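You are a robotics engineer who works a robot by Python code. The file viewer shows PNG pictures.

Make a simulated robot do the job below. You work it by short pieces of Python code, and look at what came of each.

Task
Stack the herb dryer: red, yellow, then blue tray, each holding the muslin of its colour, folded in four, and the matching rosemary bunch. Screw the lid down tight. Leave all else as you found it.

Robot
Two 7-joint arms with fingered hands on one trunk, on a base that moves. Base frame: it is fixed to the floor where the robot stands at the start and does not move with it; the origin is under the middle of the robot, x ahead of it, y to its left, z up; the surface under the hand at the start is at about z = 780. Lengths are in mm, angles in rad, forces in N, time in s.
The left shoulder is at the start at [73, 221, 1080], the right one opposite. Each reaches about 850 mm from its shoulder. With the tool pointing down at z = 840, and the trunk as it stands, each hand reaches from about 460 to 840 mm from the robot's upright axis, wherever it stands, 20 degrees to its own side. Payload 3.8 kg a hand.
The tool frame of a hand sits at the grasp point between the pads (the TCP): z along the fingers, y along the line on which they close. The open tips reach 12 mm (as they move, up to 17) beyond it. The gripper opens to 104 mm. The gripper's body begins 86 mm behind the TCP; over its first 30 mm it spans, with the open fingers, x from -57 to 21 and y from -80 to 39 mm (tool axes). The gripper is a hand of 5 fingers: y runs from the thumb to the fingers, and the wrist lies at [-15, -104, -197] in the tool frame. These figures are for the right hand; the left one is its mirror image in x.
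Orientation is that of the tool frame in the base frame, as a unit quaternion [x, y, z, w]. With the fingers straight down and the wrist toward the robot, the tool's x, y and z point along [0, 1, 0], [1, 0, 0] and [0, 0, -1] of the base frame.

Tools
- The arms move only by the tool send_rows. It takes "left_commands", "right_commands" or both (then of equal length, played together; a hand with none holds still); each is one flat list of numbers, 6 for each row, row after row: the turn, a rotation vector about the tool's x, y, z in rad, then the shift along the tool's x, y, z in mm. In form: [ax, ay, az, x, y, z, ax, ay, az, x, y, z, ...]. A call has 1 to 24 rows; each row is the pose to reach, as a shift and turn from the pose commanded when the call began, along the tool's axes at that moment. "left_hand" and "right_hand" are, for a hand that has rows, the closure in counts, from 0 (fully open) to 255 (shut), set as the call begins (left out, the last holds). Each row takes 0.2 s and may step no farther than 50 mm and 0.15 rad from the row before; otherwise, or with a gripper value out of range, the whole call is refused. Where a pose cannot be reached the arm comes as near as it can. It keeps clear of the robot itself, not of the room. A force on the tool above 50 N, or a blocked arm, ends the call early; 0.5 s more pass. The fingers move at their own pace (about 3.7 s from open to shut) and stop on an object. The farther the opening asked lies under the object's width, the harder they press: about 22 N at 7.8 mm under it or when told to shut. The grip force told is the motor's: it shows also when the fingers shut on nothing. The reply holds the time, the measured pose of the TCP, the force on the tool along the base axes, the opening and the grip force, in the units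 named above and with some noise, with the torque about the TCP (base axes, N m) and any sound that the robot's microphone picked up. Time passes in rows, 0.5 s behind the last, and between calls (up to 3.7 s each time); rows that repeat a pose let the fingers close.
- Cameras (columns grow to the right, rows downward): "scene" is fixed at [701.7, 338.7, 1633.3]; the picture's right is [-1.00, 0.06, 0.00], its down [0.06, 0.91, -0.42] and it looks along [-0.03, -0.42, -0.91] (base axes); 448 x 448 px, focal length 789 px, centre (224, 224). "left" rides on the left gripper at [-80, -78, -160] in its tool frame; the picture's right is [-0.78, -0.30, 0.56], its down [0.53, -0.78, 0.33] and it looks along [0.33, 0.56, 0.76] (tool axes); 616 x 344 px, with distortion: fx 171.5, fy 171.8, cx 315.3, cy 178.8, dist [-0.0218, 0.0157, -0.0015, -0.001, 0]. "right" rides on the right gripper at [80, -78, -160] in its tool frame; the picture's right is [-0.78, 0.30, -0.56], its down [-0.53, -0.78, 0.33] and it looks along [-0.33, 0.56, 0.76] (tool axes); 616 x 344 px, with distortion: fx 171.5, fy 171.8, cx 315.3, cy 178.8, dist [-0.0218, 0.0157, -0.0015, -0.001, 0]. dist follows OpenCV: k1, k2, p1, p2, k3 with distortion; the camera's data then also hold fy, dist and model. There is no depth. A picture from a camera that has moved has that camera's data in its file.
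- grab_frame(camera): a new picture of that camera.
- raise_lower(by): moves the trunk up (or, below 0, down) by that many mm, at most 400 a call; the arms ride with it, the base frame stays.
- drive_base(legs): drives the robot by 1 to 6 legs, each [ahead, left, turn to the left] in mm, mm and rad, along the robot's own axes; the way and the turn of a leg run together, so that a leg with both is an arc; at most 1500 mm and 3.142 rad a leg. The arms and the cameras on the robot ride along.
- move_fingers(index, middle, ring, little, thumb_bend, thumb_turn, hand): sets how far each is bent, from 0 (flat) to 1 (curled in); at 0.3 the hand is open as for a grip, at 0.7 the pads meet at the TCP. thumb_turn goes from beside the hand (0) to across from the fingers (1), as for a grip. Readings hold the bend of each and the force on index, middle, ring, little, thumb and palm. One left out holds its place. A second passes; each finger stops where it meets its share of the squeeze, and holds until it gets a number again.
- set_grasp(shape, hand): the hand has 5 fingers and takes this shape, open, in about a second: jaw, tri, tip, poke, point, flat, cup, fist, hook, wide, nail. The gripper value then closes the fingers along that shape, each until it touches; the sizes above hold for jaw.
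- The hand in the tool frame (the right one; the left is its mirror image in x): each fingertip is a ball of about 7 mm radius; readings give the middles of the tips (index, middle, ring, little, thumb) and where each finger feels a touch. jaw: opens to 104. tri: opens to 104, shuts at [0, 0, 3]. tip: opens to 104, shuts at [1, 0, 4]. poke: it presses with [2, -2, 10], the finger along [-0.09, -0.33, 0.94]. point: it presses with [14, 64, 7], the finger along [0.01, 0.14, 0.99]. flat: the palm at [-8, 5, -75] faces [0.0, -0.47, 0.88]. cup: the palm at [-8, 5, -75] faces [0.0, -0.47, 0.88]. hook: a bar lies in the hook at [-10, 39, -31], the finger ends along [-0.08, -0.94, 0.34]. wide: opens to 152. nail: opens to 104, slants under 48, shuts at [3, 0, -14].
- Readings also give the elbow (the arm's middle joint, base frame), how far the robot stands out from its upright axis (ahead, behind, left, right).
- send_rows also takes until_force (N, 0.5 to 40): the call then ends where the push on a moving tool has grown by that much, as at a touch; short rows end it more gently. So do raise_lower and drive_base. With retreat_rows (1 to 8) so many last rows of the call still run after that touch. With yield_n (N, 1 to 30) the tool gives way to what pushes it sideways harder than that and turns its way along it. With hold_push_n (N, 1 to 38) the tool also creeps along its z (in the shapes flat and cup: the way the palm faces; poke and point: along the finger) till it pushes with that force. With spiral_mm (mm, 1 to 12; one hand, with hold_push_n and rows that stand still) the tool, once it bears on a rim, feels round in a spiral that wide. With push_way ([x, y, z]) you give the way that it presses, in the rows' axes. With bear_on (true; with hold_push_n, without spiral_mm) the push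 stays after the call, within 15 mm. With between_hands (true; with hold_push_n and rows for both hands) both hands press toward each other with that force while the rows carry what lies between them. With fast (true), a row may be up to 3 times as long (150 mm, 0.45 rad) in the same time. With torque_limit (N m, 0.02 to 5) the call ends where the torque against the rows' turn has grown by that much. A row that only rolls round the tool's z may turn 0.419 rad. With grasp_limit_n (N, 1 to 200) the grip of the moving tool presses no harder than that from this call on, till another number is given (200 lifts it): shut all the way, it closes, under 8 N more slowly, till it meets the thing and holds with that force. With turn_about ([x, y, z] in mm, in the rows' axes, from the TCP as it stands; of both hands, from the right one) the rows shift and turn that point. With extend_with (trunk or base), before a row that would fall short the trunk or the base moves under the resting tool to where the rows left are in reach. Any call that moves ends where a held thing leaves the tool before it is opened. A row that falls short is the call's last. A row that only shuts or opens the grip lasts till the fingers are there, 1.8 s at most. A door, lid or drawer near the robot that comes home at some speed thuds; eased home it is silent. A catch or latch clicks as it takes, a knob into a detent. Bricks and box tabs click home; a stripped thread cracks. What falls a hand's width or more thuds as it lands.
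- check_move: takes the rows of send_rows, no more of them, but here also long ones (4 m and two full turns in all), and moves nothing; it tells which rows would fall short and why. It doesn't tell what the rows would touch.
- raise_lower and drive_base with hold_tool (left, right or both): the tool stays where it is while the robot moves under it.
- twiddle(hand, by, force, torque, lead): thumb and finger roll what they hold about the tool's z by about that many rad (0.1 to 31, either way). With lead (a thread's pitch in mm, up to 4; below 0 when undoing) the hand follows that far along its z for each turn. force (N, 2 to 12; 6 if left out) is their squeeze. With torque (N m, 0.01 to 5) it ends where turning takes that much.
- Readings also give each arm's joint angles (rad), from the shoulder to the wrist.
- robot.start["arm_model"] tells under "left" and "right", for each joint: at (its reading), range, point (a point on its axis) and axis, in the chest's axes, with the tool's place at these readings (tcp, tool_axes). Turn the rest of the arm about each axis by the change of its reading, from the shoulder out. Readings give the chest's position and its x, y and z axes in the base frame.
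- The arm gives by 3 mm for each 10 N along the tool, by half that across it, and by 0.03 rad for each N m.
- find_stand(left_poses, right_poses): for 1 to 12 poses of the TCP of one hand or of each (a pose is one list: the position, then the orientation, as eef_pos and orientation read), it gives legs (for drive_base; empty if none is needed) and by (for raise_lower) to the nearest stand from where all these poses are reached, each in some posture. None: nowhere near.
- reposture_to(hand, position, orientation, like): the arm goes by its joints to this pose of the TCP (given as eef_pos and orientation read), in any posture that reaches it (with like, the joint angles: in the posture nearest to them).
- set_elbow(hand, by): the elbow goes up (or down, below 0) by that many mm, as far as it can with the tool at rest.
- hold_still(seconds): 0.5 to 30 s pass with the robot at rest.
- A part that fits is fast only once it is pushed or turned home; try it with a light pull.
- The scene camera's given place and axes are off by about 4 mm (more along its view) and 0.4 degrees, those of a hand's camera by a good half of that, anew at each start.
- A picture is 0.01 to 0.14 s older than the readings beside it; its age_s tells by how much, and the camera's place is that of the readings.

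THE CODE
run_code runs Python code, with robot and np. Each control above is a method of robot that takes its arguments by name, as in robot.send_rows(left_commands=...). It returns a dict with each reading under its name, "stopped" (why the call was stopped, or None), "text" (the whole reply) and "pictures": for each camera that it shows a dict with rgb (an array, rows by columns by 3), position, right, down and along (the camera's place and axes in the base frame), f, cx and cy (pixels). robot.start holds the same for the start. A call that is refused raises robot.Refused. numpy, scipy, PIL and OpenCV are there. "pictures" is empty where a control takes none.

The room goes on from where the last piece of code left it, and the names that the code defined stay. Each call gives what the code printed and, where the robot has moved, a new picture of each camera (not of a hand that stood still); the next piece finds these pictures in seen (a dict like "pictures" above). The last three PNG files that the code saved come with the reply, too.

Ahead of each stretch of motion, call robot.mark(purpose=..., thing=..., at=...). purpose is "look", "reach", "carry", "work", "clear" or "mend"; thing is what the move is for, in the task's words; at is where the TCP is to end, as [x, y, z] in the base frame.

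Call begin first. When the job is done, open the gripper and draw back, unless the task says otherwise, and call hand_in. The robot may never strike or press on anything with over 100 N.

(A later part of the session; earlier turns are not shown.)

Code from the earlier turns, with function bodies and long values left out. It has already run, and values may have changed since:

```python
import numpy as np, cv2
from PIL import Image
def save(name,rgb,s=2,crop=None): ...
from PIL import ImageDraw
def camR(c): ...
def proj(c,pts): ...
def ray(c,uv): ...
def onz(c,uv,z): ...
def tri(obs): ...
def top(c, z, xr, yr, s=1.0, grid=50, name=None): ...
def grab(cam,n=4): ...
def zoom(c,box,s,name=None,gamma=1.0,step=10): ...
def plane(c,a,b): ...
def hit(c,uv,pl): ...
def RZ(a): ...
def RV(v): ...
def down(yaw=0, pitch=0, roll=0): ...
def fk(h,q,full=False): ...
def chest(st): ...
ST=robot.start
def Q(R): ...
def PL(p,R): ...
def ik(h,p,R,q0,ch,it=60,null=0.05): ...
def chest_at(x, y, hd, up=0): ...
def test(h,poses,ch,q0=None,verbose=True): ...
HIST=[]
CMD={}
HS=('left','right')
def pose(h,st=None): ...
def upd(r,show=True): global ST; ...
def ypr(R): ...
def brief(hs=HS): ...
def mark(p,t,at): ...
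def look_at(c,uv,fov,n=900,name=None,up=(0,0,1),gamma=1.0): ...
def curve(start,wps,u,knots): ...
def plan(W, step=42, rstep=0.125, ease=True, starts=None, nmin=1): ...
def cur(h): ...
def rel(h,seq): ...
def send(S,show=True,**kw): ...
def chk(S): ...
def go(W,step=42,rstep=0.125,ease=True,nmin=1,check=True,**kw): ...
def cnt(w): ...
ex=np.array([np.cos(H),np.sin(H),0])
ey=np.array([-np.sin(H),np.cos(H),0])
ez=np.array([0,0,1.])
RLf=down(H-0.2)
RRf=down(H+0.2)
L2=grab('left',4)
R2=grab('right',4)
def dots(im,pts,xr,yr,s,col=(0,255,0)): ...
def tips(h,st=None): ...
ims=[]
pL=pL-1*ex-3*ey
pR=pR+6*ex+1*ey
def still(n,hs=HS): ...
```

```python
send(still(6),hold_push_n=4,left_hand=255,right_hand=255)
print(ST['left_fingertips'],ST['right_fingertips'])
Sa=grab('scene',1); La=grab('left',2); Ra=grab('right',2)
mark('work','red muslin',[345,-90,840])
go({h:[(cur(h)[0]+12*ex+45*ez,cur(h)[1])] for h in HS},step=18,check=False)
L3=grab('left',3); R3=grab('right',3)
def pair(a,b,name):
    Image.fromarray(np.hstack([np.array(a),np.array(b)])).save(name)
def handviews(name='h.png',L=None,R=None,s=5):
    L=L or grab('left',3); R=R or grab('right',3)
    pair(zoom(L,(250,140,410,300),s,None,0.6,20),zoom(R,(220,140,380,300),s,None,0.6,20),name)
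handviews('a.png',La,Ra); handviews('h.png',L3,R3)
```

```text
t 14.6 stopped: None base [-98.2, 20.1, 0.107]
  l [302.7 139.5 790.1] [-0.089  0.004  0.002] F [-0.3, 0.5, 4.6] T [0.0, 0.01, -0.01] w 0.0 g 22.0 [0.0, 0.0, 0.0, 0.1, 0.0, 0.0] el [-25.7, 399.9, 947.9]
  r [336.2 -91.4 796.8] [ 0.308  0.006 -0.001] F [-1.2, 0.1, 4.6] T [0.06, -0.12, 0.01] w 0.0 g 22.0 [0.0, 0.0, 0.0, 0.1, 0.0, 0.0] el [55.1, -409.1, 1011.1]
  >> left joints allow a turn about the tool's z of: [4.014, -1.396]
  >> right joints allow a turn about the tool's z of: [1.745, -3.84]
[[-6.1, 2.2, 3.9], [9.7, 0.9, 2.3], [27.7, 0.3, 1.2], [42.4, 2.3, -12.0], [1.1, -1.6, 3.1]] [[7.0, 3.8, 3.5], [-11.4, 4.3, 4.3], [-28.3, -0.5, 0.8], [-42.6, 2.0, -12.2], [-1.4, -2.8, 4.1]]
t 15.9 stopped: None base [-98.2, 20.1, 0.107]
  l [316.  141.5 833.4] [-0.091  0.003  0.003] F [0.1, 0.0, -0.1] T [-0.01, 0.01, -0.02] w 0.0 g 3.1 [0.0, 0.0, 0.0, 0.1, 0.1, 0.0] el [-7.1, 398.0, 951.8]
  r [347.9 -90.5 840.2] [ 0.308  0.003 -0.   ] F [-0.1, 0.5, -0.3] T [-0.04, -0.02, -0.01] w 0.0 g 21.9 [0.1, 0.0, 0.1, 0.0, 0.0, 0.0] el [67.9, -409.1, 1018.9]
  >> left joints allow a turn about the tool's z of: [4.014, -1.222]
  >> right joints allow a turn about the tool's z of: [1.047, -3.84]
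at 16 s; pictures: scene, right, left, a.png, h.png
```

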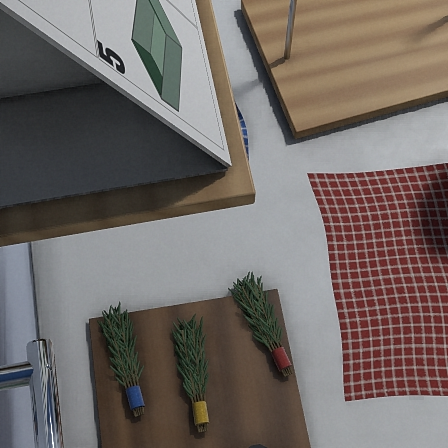

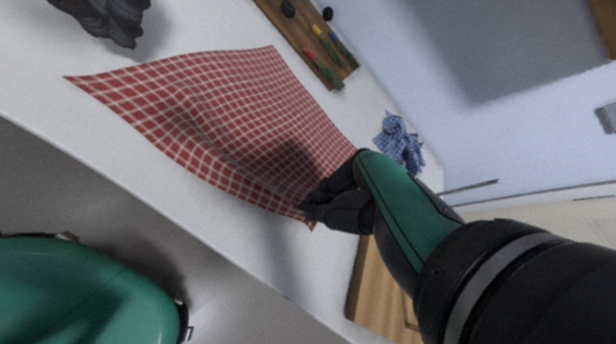

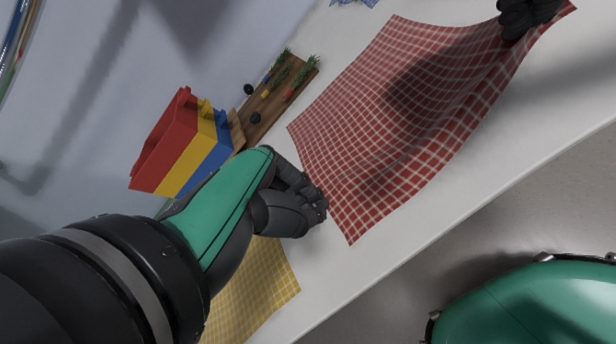

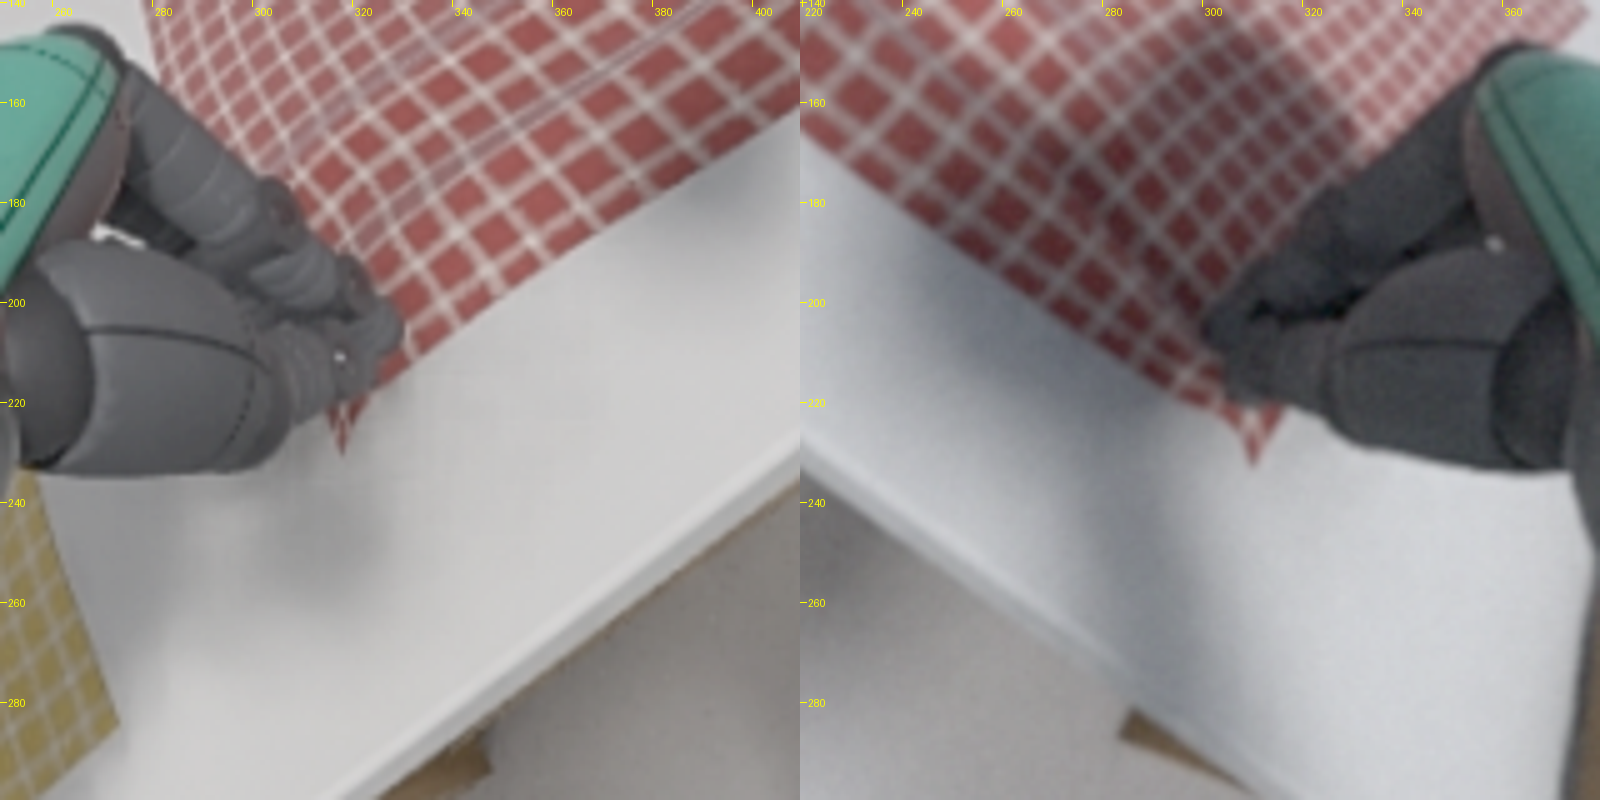

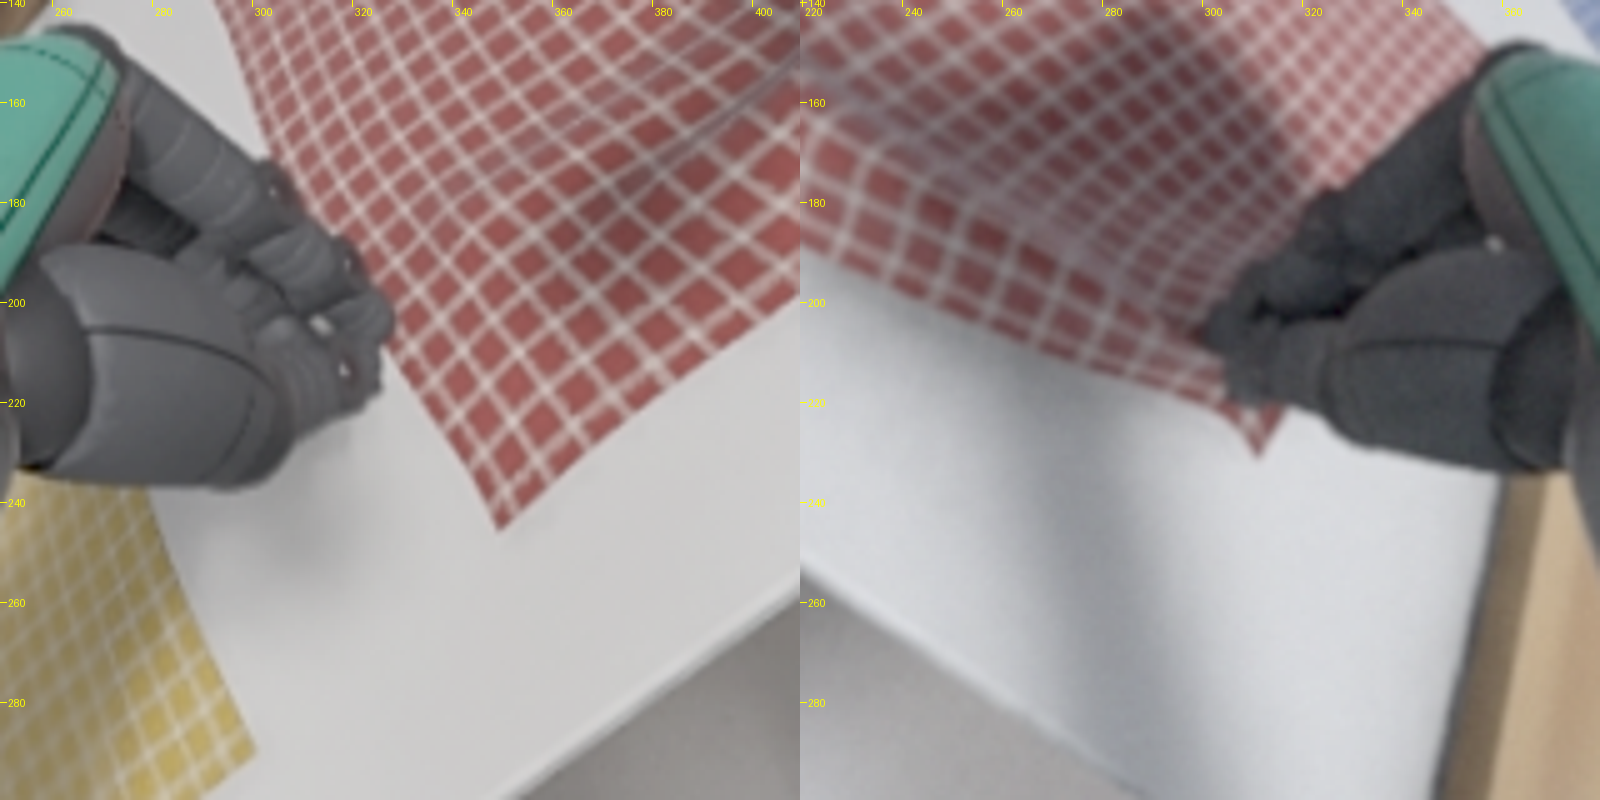

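```python
Sb=grab('scene',2)
pair(top(Sa,782,(380,640),(-160,230),2,grid=20),top(Sb,782,(380,640),(-160,230),2,grid=20),'s.png')
pair(look_at(La,(400,130),1.7,800,gamma=0.8)['rgb'],look_at(Ra,(220,130),1.7,800,gamma=0.8)['rgb'],'a.png')
pair(look_at(L3,(400,130),1.7,800,gamma=0.8)['rgb'],look_at(R3,(220,130),1.7,800,gamma=0.8)['rgb'],'h.png')
print(HIST[-2]['text']); print(HIST[-1]['text'])
```

```text
clock: 14.6
left_eef_pos: [302.7, 139.5, 790.1]
left_orientation: [0.738, 0.675, 0.002, 0.001]
left_wrist_force: [-0.3, 0.5, 4.6]
left_mean force: [-0.32, 0.35, 3.5]
left_torque: [0.0, 0.01, -0.01]
left_grip_width: 0.0
left_finger_force: 22.0
left_shape: jaw
left_bend: [0.7, 0.72, 0.72, 0.72, 0.7, 1.0]
left_finger forces: [0.0, 0.0, 0.0, 0.1, 0.0, 0.0]
left_fingertips: [[-6.1, 2.2, 3.9], [9.7, 0.9, 2.3], [27.7, 0.3, 1.2], [42.4, 2.3, -12.0], [1.1, -1.6, 3.1]]
left_joint angles: [0.314, 0.607, -0.808, 2.11, 0.131, -1.297, 0.785]
left_elbow: [-25.7, 399.9, 947.9]
right_eef_pos: [336.2, -91.4, 796.8]
right_orientation: [0.59, 0.807, 0.002, 0.002]
right_wrist_force: [-1.2, 0.1, 4.6]
right_mean force: [-0.88, 0.17, 4.03]
right_torque: [0.06, -0.12, 0.01]
right_grip_width: 0.0
right_finger_force: 22.0
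right_shape: jaw
right_bend: [0.68, 0.7, 0.72, 0.72, 0.7, 1.0]
right_finger forces: [0.0, 0.0, 0.0, 0.1, 0.0, 0.0]
right_fingertips: [[7.0, 3.8, 3.5], [-11.4, 4.3, 4.3], [-28.3, -0.5, 0.8], [-42.6, 2.0, -12.2], [-1.4, -2.8, 4.1]]
right_joint angles: [0.377, 0.93, -0.812, 2.154, 0.354, -1.108, 0.836]
right_elbow: [55.1, -409.1, 1011.1]
left joints allow a turn about the tool's z of: [4.014, -1.396]
right joints allow a turn about the tool's z of: [1.745, -3.84]
trunk travel left (down, up): [-265.0, 191.0]
robot x, y, heading: [-98.2, 20.1, 0.107]
stands out: [470.0, 370.0, 440.0, 520.0]
chest position: [-102.5, 19.9, 1193.2]
chest axes: [[0.9902, 0.1005, -0.0967], [-0.101, 0.9949, -0.0001], [0.0962, 0.0099, 0.9953]]
clock: 15.9
left_eef_pos: [316.0, 141.5, 833.4]
left_orientation: [0.738, 0.674, 0.002, 0.0]
left_wrist_force: [0.1, 0.0, -0.1]
left_torque: [-0.01, 0.01, -0.02]
left_grip_width: 0.0
left_finger_force: 3.1
left_shape: jaw
left_bend: [0.7, 0.71, 0.71, 0.71, 0.7, 1.0]
left_finger forces: [0.0, 0.0, 0.0, 0.1, 0.1, 0.0]
left_fingertips: [[-5.2, 4.6, 5.0], [10.7, 1.9, 3.2], [26.8, 3.9, 1.0], [43.2, 5.1, -12.2], [0.9, -1.6, 2.0]]
left_joint angles: [0.386, 0.59, -0.763, 2.159, 0.211, -1.408, 0.745]
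left_elbow: [-7.1, 398.0, 951.8]
right_eef_pos: [347.9, -90.5, 840.2]
right_orientation: [0.59, 0.807, 0.001, 0.001]
right_wrist_force: [-0.1, 0.5, -0.3]
right_torque: [-0.04, -0.02, -0.01]
right_grip_width: 0.0
right_finger_force: 21.9
right_shape: jaw
right_bend: [0.68, 0.7, 0.72, 0.72, 0.7, 1.0]
right_finger forces: [0.1, 0.0, 0.1, 0.0, 0.0, 0.0]
right_fingertips: [[7.0, 3.8, 3.5], [-13.0, 3.8, 4.8], [-28.3, -0.5, 0.8], [-42.6, 2.0, -12.2], [-1.4, -2.8, 4.1]]
right_joint angles: [0.452, 0.935, -0.763, 2.203, 0.459, -1.206, 0.799]
right_elbow: [67.9, -409.1, 1018.9]
left joints allow a turn about the tool's z of: [4.014, -1.222]
right joints allow a turn about the tool's z of: [1.047, -3.84]
trunk travel left (down, up): [-265.0, 191.0]
robot x, y, heading: [-98.2, 20.1, 0.107]
stands out: [480.0, 370.0, 440.0, 520.0]
chest position: [-101.8, 19.9, 1193.2]
chest axes: [[0.9901, 0.1006, -0.0975], [-0.101, 0.9949, 0.0], [0.097, 0.0098, 0.9952]]
at 16 s; pictures: s.png, a.png, h.png
```

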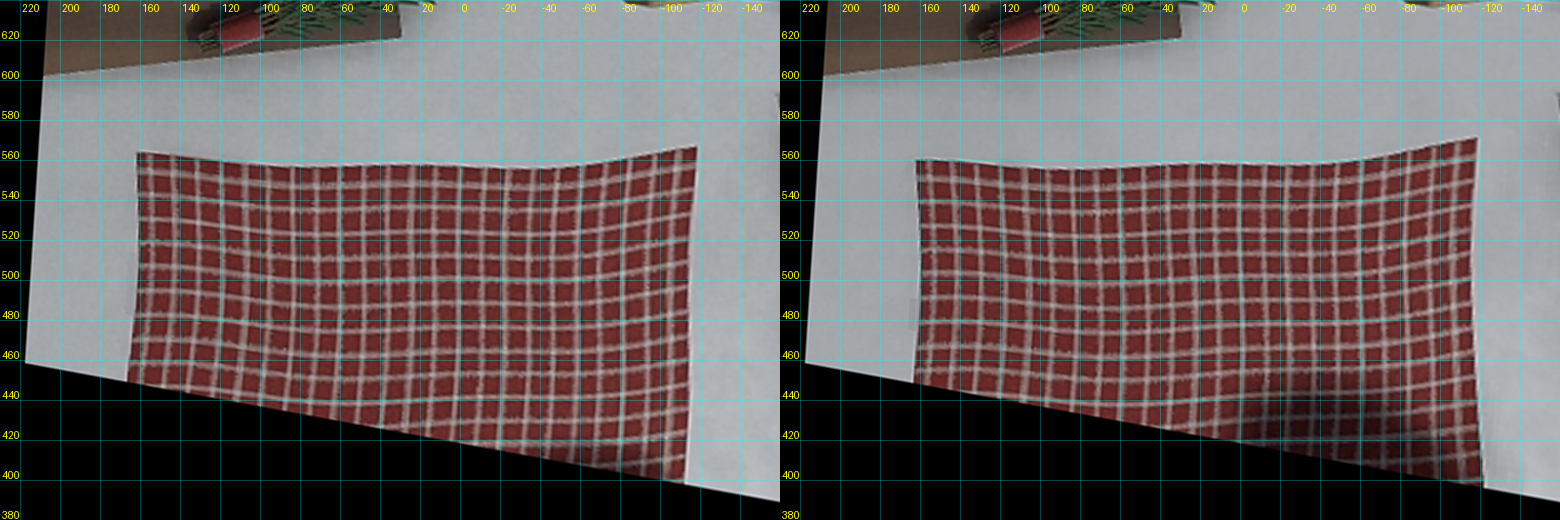

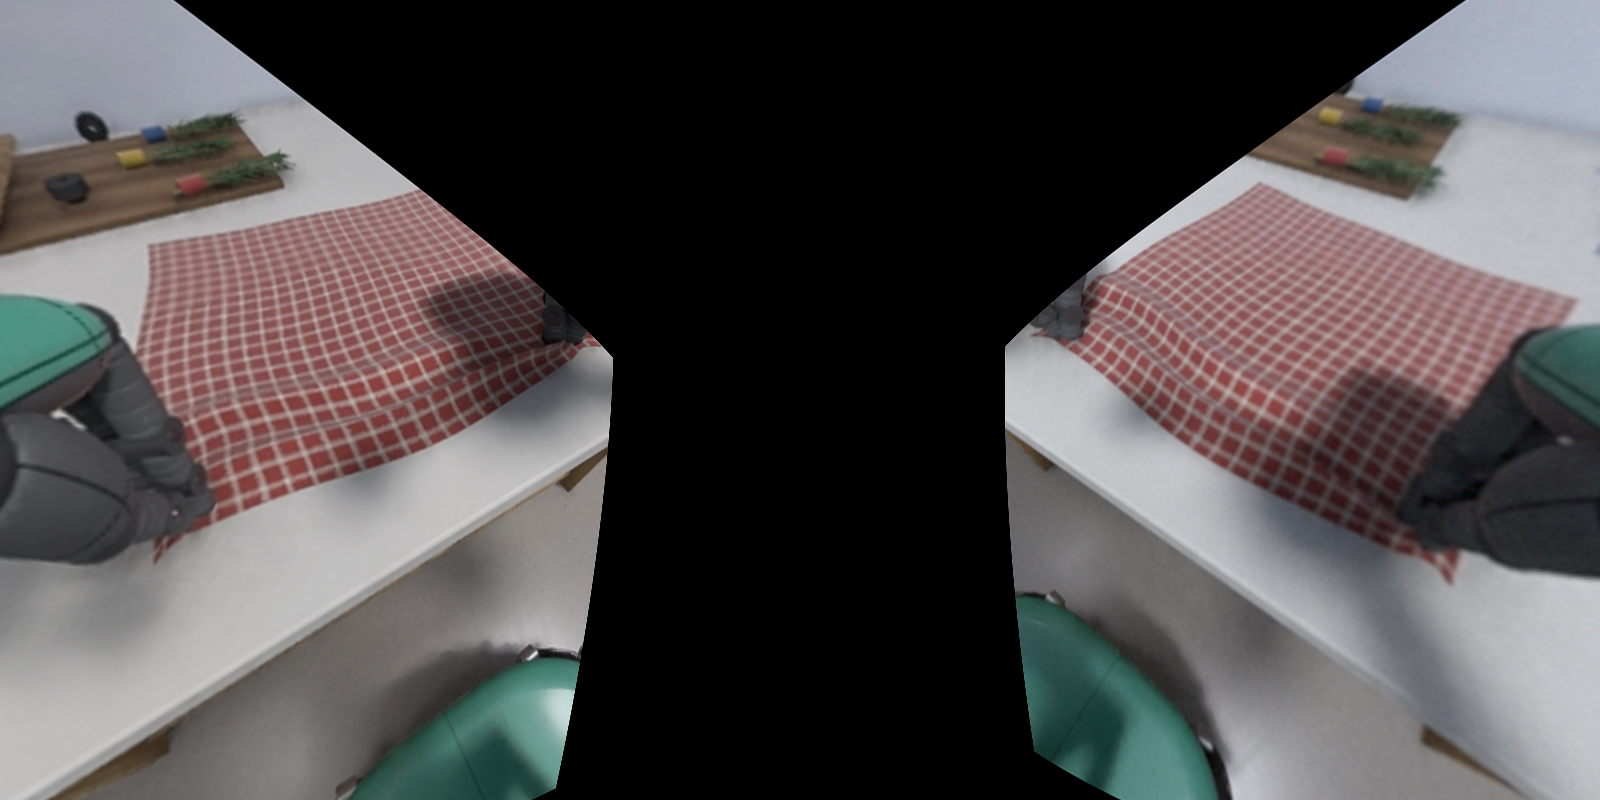

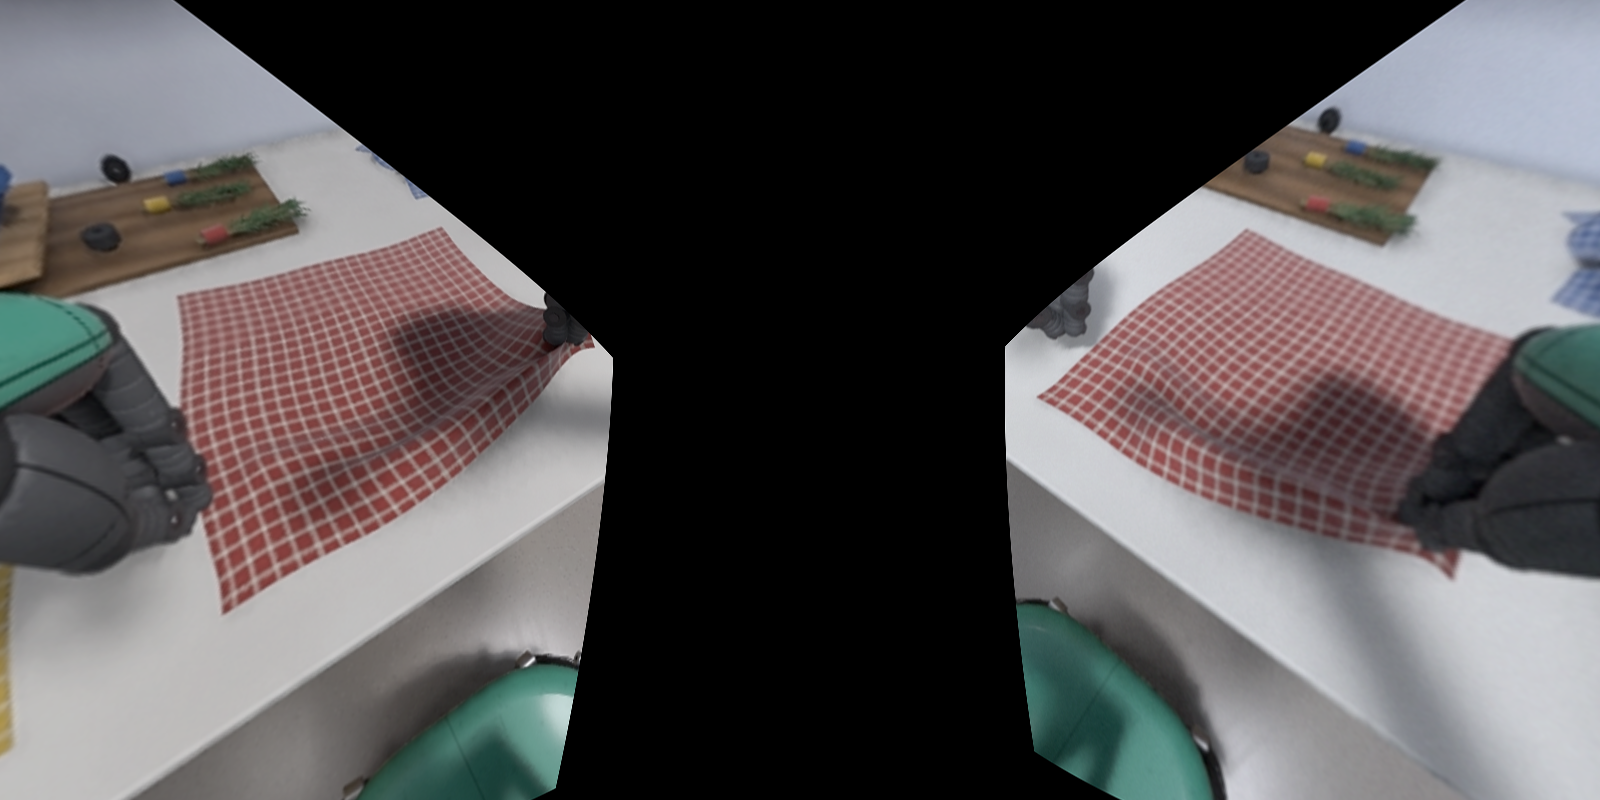

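```python
c=onz(L3,(349,245),779); print(c, onz(L3,(325,207),779), onz(L3,(410,197),779))
H=0.05
ex=np.array([np.cos(H),np.sin(H),0]); ey=np.array([-np.sin(H),np.cos(H),0])
pL=c+28*ex-22*ey; pL[2]=797
RLf=down(-0.09,-0.012)
mark('mend','red muslin',[pL[0],pL[1],790])
go({'left':[(pL,RLf)]},step=9,nmin=6,check=False,left_hand=cnt(32))
send(still(6,['left']),hold_push_n=8)
print(ST['left_fingertips'],ST.get('left_mean force'))
```

```text
[279.61829583 146.30927066 779.        ] [342.5823141  153.26503982 779.        ] [288.91987342  54.17555429 779.        ]
t 17.7 stopped: None base [-98.2, 20.1, 0.107]
  l [309.9 125.8 794.7] [-0.091 -0.014  0.002] F [0.4, 0.3, -0.1] T [-0.04, 0.04, -0.02] w 31.6 g 0.0 [0.1, 0.0, 0.0, 0.1, 0.0, 0.1] el [-14.0, 385.1, 942.0]
  >> left joints allow a turn about the tool's z of: [3.84, -1.396]
t 19.3 stopped: None base [-98.2, 20.1, 0.107]
  l [310.6 125.4 790.4] [-0.091 -0.007 -0.002] F [0.4, -0.4, 7.6] T [-0.04, -0.09, -0.01] w 33.4 g 0.1 [0.0, 0.0, 0.0, 0.1, 0.3, 0.0] el [-16.2, 386.3, 942.0]
  >> left joints allow a turn about the tool's z of: [3.84, -1.396]
[[-5.7, 23.1, 4.2], [10.4, 23.4, 3.8], [28.3, 23.1, 0.8], [42.6, 24.8, -11.9], [-0.1, -24.2, 2.7]] [0.39, -0.12, 5.55]
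at 19 s; pictures: scene, left
```

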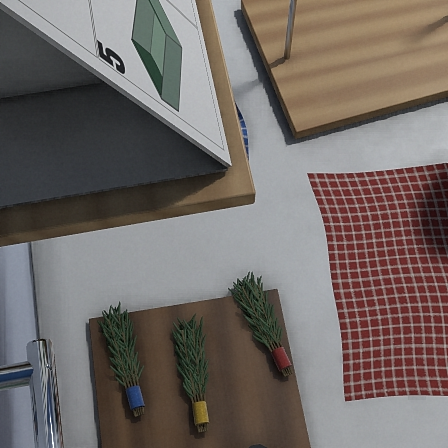

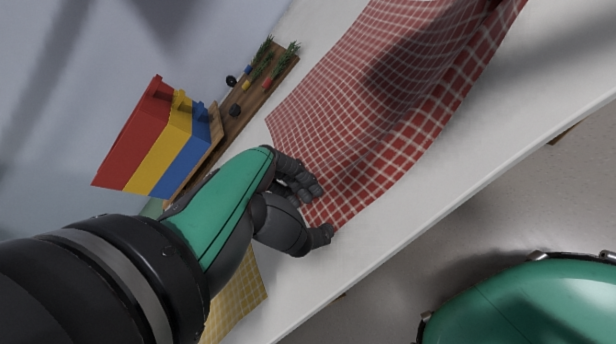

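```python
send(still(6,['left']),hold_push_n=8,left_hand=255)
print(ST['left_fingertips'])
La=grab('left',2); Ra=grab('right',2)
mark('work','red muslin',[322,124,834])
go({'left':[(cur('left')[0]+14*ex+44*ez-2*ey,cur('left')[1])]},step=18,check=False)
L3=grab('left',3); R3=grab('right',3)
handviews('a.png',La,Ra); handviews('h.png',L3,R3)
```

```text
t 22.6 stopped: None base [-98.2, 20.1, 0.107]
  l [310.1 125.3 790.8] [-0.092 -0.01  -0.002] F [0.4, 0.1, 7.7] T [-0.04, -0.01, 0.0] w 0.0 g 22.1 [0.1, 0.0, 0.0, 0.1, 0.0, 0.0] el [-16.4, 385.1, 941.9]
  >> left joints allow a turn about the tool's z of: [3.84, -1.396]
[[-7.1, 5.3, 4.9], [12.7, 0.8, 4.5], [28.6, -1.0, 0.9], [42.6, 1.8, -12.2], [-0.6, -5.4, 2.2]]
t 23.8 stopped: None base [-98.2, 20.1, 0.107]
  l [324.1 124.8 830.2] [-0.091 -0.016  0.004] F [0.2, -0.2, 0.0] T [0.02, 0.03, -0.01] w 0.0 g 21.8 [0.0, 0.1, 0.0, 0.1, 0.0, 0.0] el [5.0, 379.1, 945.1]
  >> left joints allow a turn about the tool's z of: [3.84, -1.222]
at 24 s; pictures: scene, left, a.png, h.png
```

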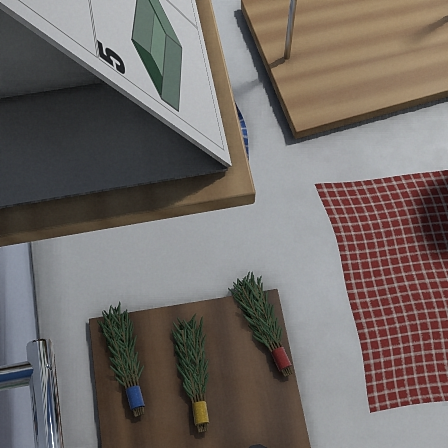

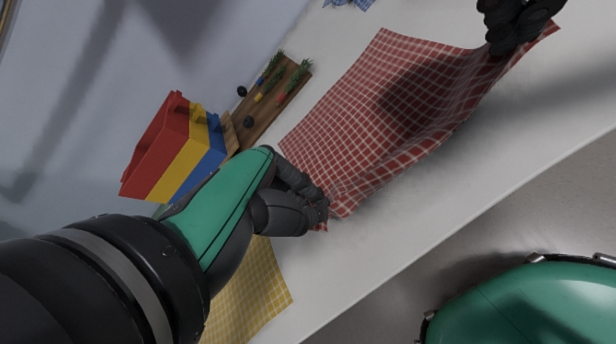

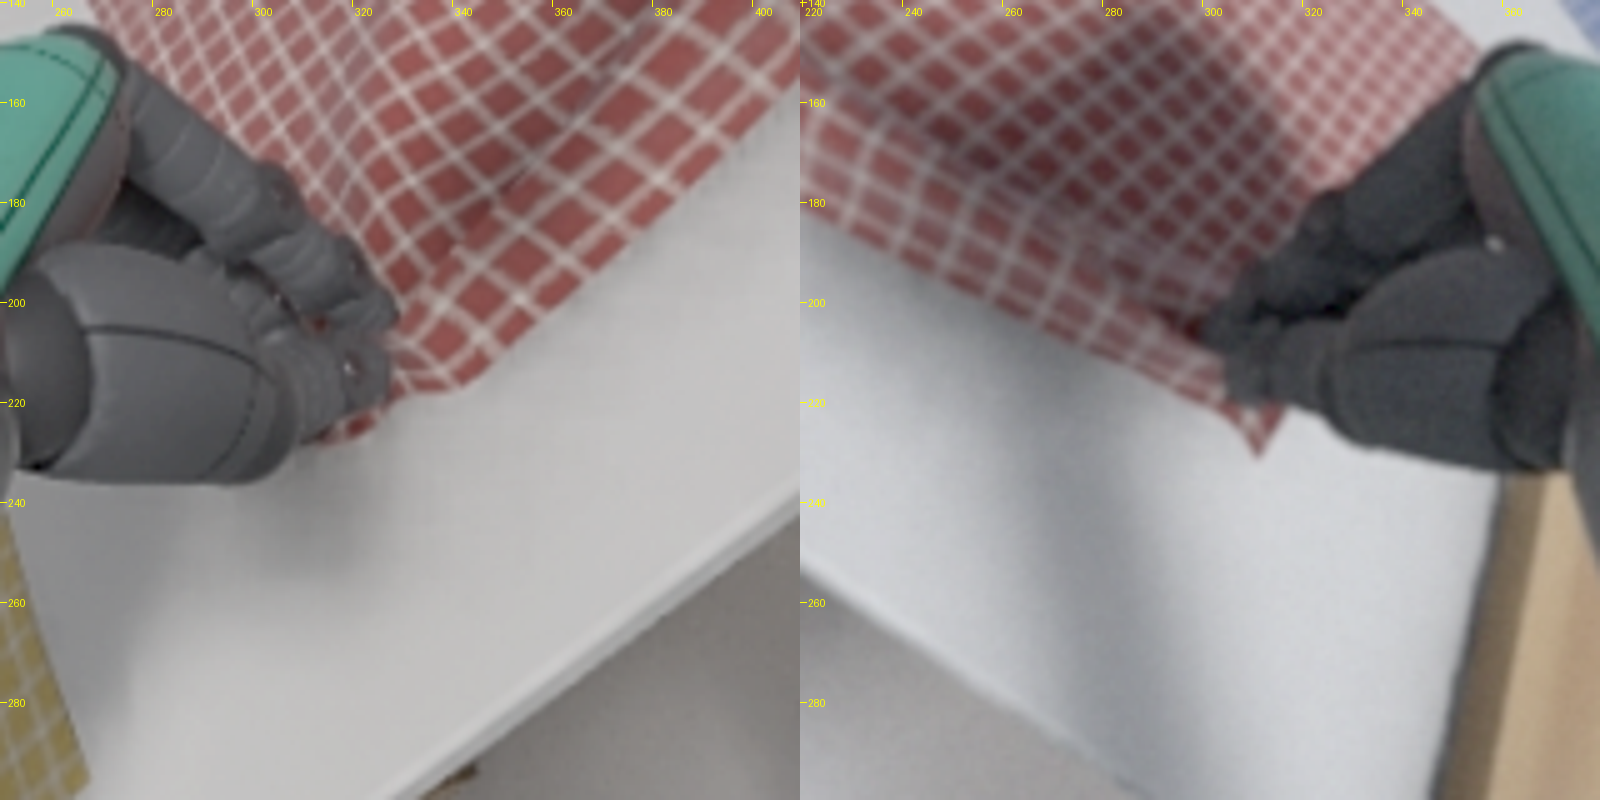

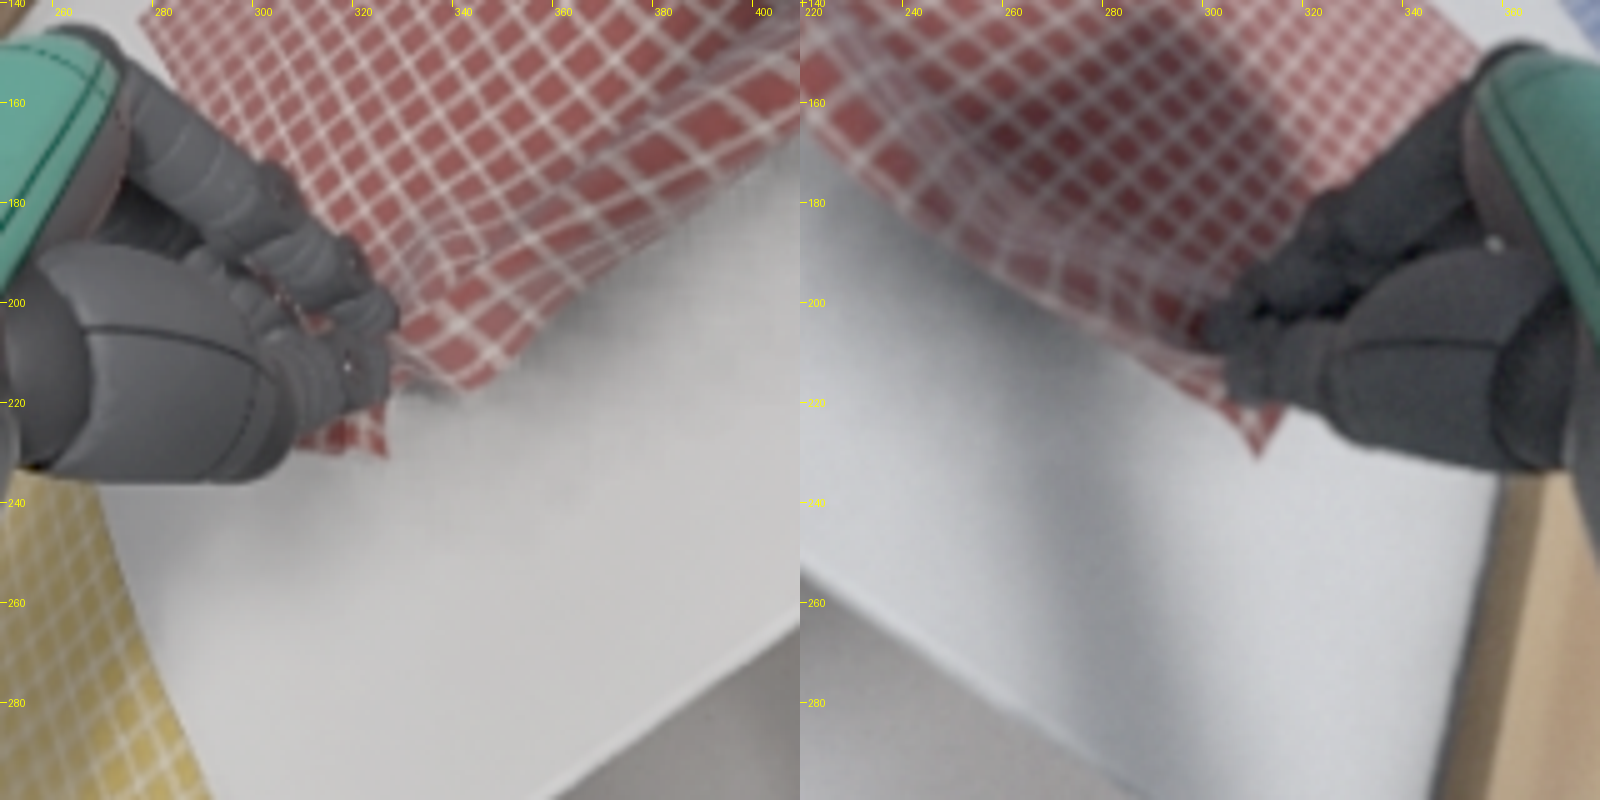

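```python
def cur(h): return (CMD[h] if (TRACK and h in CMD) else pose(h))
TRACK=False
S=grab('scene',2)
fR=onz(S,(315.5,183.5),781); fL=onz(S,(370,411.5),781); print(fL,fR)
d=fL-fR; ey=d/np.linalg.norm(d); ex=np.array([ey[1],-ey[0],0]); H=np.arctan2(ex[1],ex[0]); print(H,np.linalg.norm(d))
print(np.linalg.norm(pose('left')[0]-pose('right')[0]))
eL=fL-26*ex-27*ey; eR=fR-24*ex+26*ey
W={}
for h,e,y,dz in (('left',eL,-0.15,0),('right',eR,0.22,5)):
    p0,R0=pose(h); e=e.copy(); e[2]=828+dz
    def mid(t,z): q=p0+(e-p0)*t; q[2]=z+dz; return q
    W[h]=[(mid(0.2,868),down(H+y,-0.05)),(mid(0.5,886),down(H+y,-0.12)),(mid(0.8,862),down(H+y,-0.2)),(e,down(H+y,-0.25))]
    print(h,e)
mark('work','red muslin',W['right'][-1][0])
go(W,step=22)
L3=grab('left',3); R3=grab('right',3)
pair(look_at(L3,(380,160),1.7,800,gamma=0.8)['rgb'],look_at(R3,(240,160),1.7,800,gamma=0.8)['rgb'],'h.png')
```

```text
[534.42824423 175.12770501 781.        ] [ 561.86722533 -103.33594171  781.        ]
0.09821995987574786 279.81225889541673
216.88049704848981
left [511.20123355 145.7082221  828.        ]
right [535.4332833  -79.81474469 833.        ]
check: every row is in reach
t 26.9 stopped: None base [-98.2, 20.1, 0.107]
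  l [510.9 145.4 828.3] [-0.05  -0.248 -0.005] F [0.5, -0.9, -0.4] T [-0.02, 0.05, 0.0] w 0.0 g 22.2 [0.0, 0.0, 0.0, 0.0, 0.0, 0.0] el [152.0, 282.0, 1020.9]
  r [535.4 -79.1 832.6] [ 0.319 -0.251  0.002] F [-0.5, 1.1, -0.1] T [-0.02, -0.05, -0.01] w 0.0 g 22.0 [0.0, 0.0, 0.1, 0.0, 0.0, 0.0] el [201.0, -266.1, 1037.2]
  >> left joints allow a turn about the tool's z of: [0.873, -0.873]
  >> right joints allow a turn about the tool's z of: [1.396, -0.873]
at 27 s; pictures: scene, right, left, h.png
```

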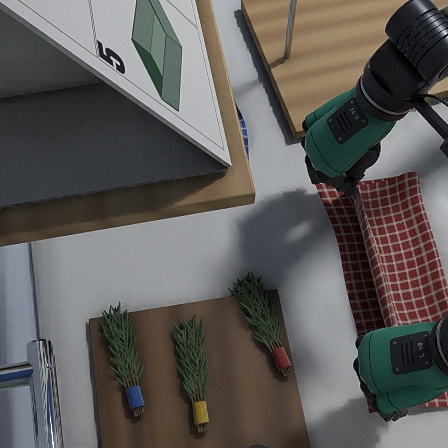

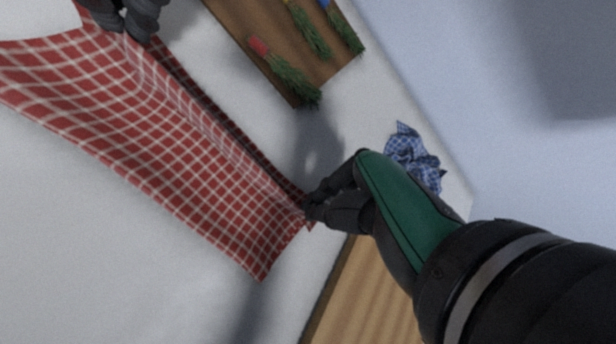

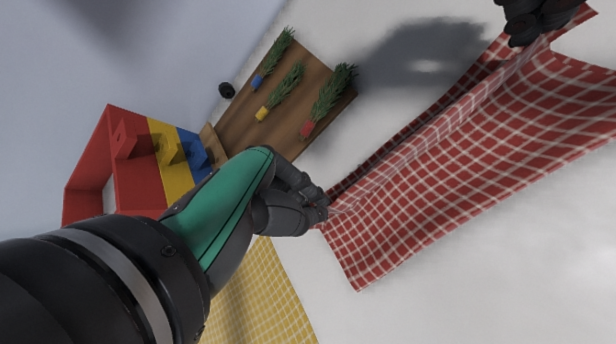

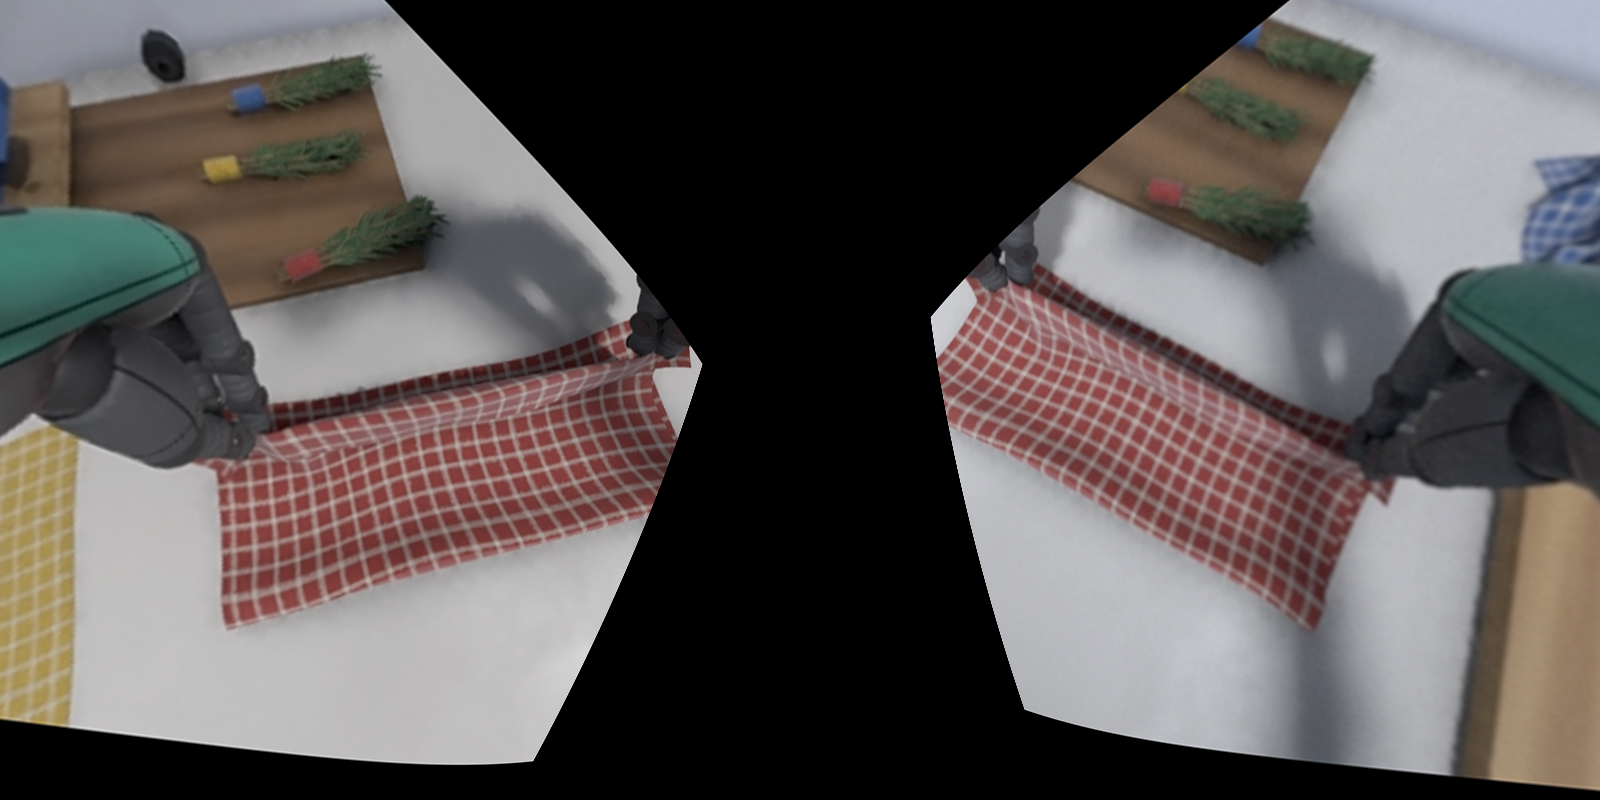

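```python
S=grab('scene',3)
zoom(S,(290,140,448,440),4,'s.png',0.7,20)
pair(top(L3,783,(360,620),(-160,230),2,grid=20),top(R3,786,(360,620),(-160,230),2,grid=20),'h.png')
top(S,783,(380,640),(-160,230),3,grid=20,name='a.png')
```

```text
at 27 s; pictures: s.png, h.png, a.png
```

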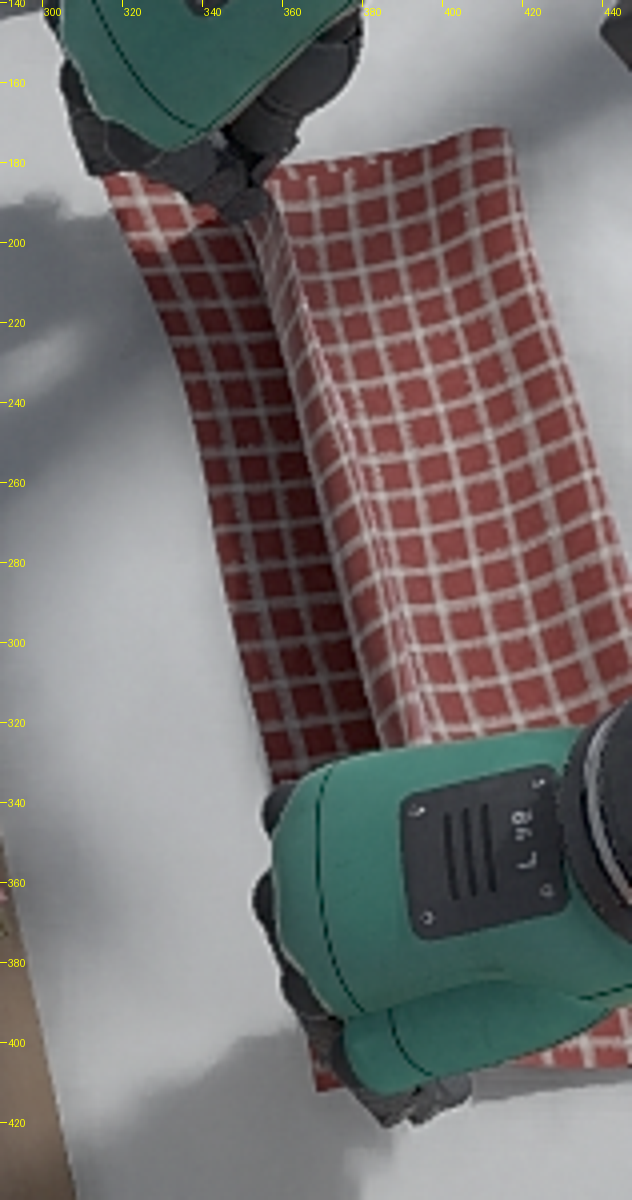

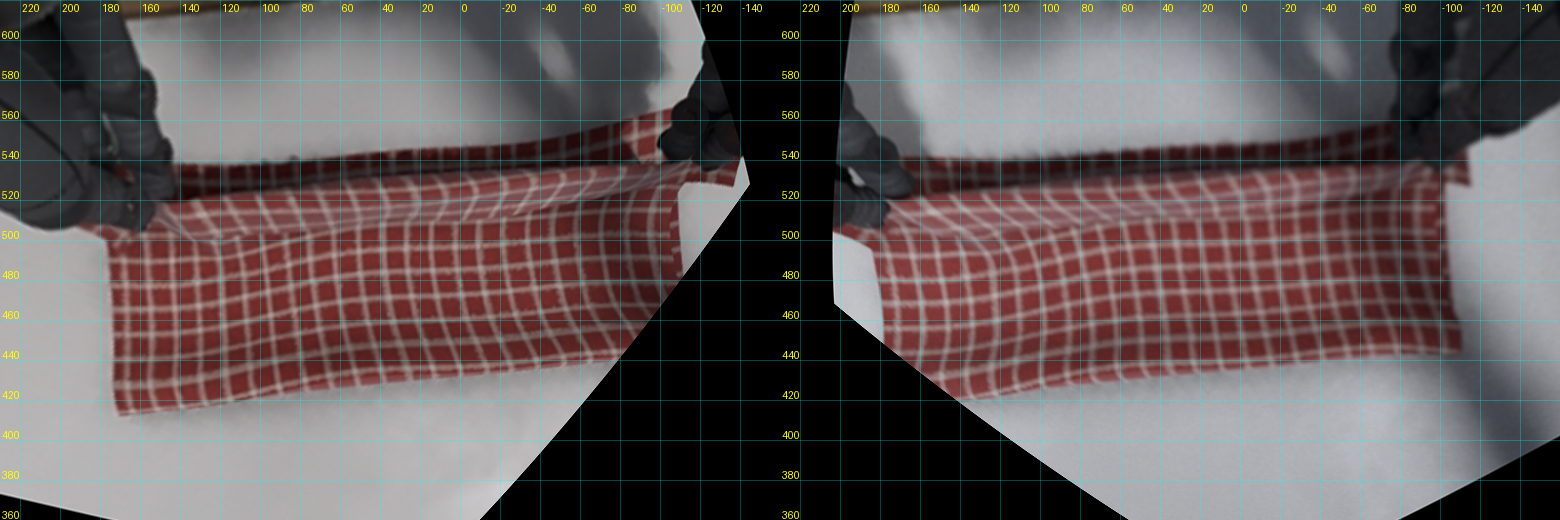

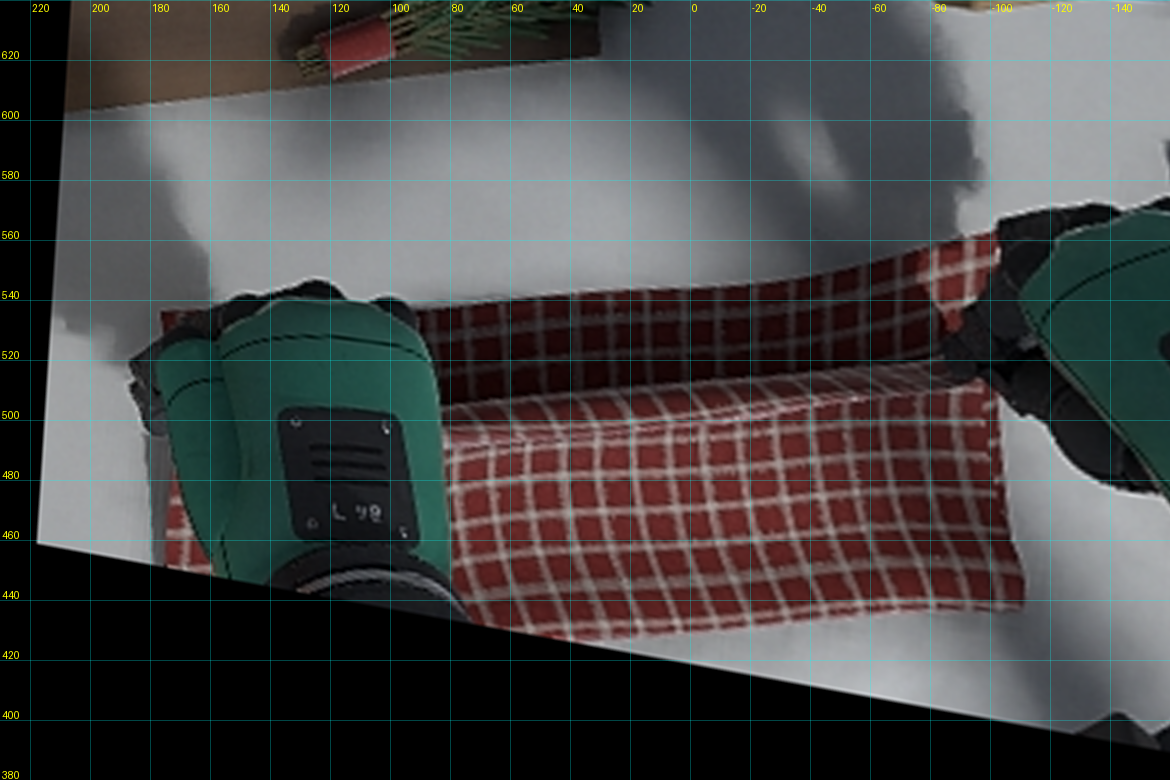

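```python
W={h:[(pose(h)[0]+4*ex-20*ez,pose(h)[1])] for h in HS}
mark('work','red muslin',W['right'][-1][0])
go(W,step=12,check=False)
send(still(3),left_hand=cnt(30),right_hand=cnt(30))
S=grab('scene',2); Lb=grab('left',2); Rb=grab('right',2)
W={h:[(pose(h)[0]+8*ex+55*ez,down(ypr(pose(h)[1])[0],-0.1))] for h in HS}
mark('clear','red muslin',W['right'][-1][0])
go(W,step=22,check=False)
L3=grab('left',3); R3=grab('right',3)
pair(look_at(Lb,(380,160),1.7,800,gamma=0.8)['rgb'],look_at(Rb,(240,160),1.7,800,gamma=0.8)['rgb'],'a.png')
pair(look_at(L3,(380,160),1.7,800,gamma=0.8)['rgb'],look_at(R3,(240,160),1.7,800,gamma=0.8)['rgb'],'h.png')
pair(top(L3,783,(360,620),(-160,230),2,grid=20),top(R3,786,(360,620),(-160,230),2,grid=20),'s.png')
```

```text
t 28.0 stopped: None base [-98.2, 20.1, 0.107]
  l [514.8 145.  807.9] [-0.05  -0.248 -0.005] F [0.3, -0.6, 0.1] T [0.0, 0.04, -0.01] w 0.0 g 22.0 [0.0, 0.0, 0.1, 0.0, 0.0, 0.0] el [152.9, 276.1, 1019.9]
  r [539.1 -79.1 812.8] [ 0.319 -0.251  0.002] F [-0.3, 0.8, 0.1] T [-0.01, -0.03, 0.0] w 0.0 g 21.7 [0.0, 0.0, 0.0, 0.0, 0.0, 0.0] el [199.8, -259.0, 1034.1]
  >> left joints allow a turn about the tool's z of: [0.698, -0.873]
  >> right joints allow a turn about the tool's z of: [1.222, -0.698]
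t 29.3 stopped: None base [-98.2, 20.1, 0.107]
  l [514.9 145.4 808. ] [-0.05  -0.248 -0.005] F [0.4, -0.1, 0.1] T [0.01, 0.07, -0.01] w 30.0 g 0.1 [0.1, 0.0, 0.0, 0.0, 0.0, 0.0] el [152.9, 276.1, 1019.9]
  r [539.4 -79.  812.4] [ 0.319 -0.252 -0.001] F [-0.3, 0.4, 0.1] T [-0.07, -0.03, -0.02] w 31.2 g 0.0 [0.1, 0.0, 0.0, 0.0, 0.1, 0.0] el [201.0, -258.9, 1034.0]
  >> left joints allow a turn about the tool's z of: [0.698, -0.873]
  >> right joints allow a turn about the tool's z of: [1.222, -0.698]
t 30.6 stopped: None base [-98.2, 20.1, 0.107]
  l [522.4 146.2 863. ] [-0.054 -0.099  0.006] F [0.2, -0.2, -0.2] T [0.03, 0.02, 0.0] w 30.0 g 0.0 [0.0, 0.0, 0.0, 0.1, 0.0, 0.0] el [144.2, 301.1, 1015.0]
  r [547.4 -78.3 867.4] [ 0.32  -0.101 -0.004] F [-0.1, 0.0, 0.2] T [-0.01, 0.0, 0.0] w 31.2 g 0.0 [0.1, 0.0, 0.0, 0.0, 0.1, 0.1] el [193.0, -288.9, 1037.8]
  >> left joints allow a turn about the tool's z of: [1.047, -1.222]
  >> right joints allow a turn about the tool's z of: [1.571, -1.047]
at 31 s; pictures: scene, right, left, a.png, h.png, s.png
```

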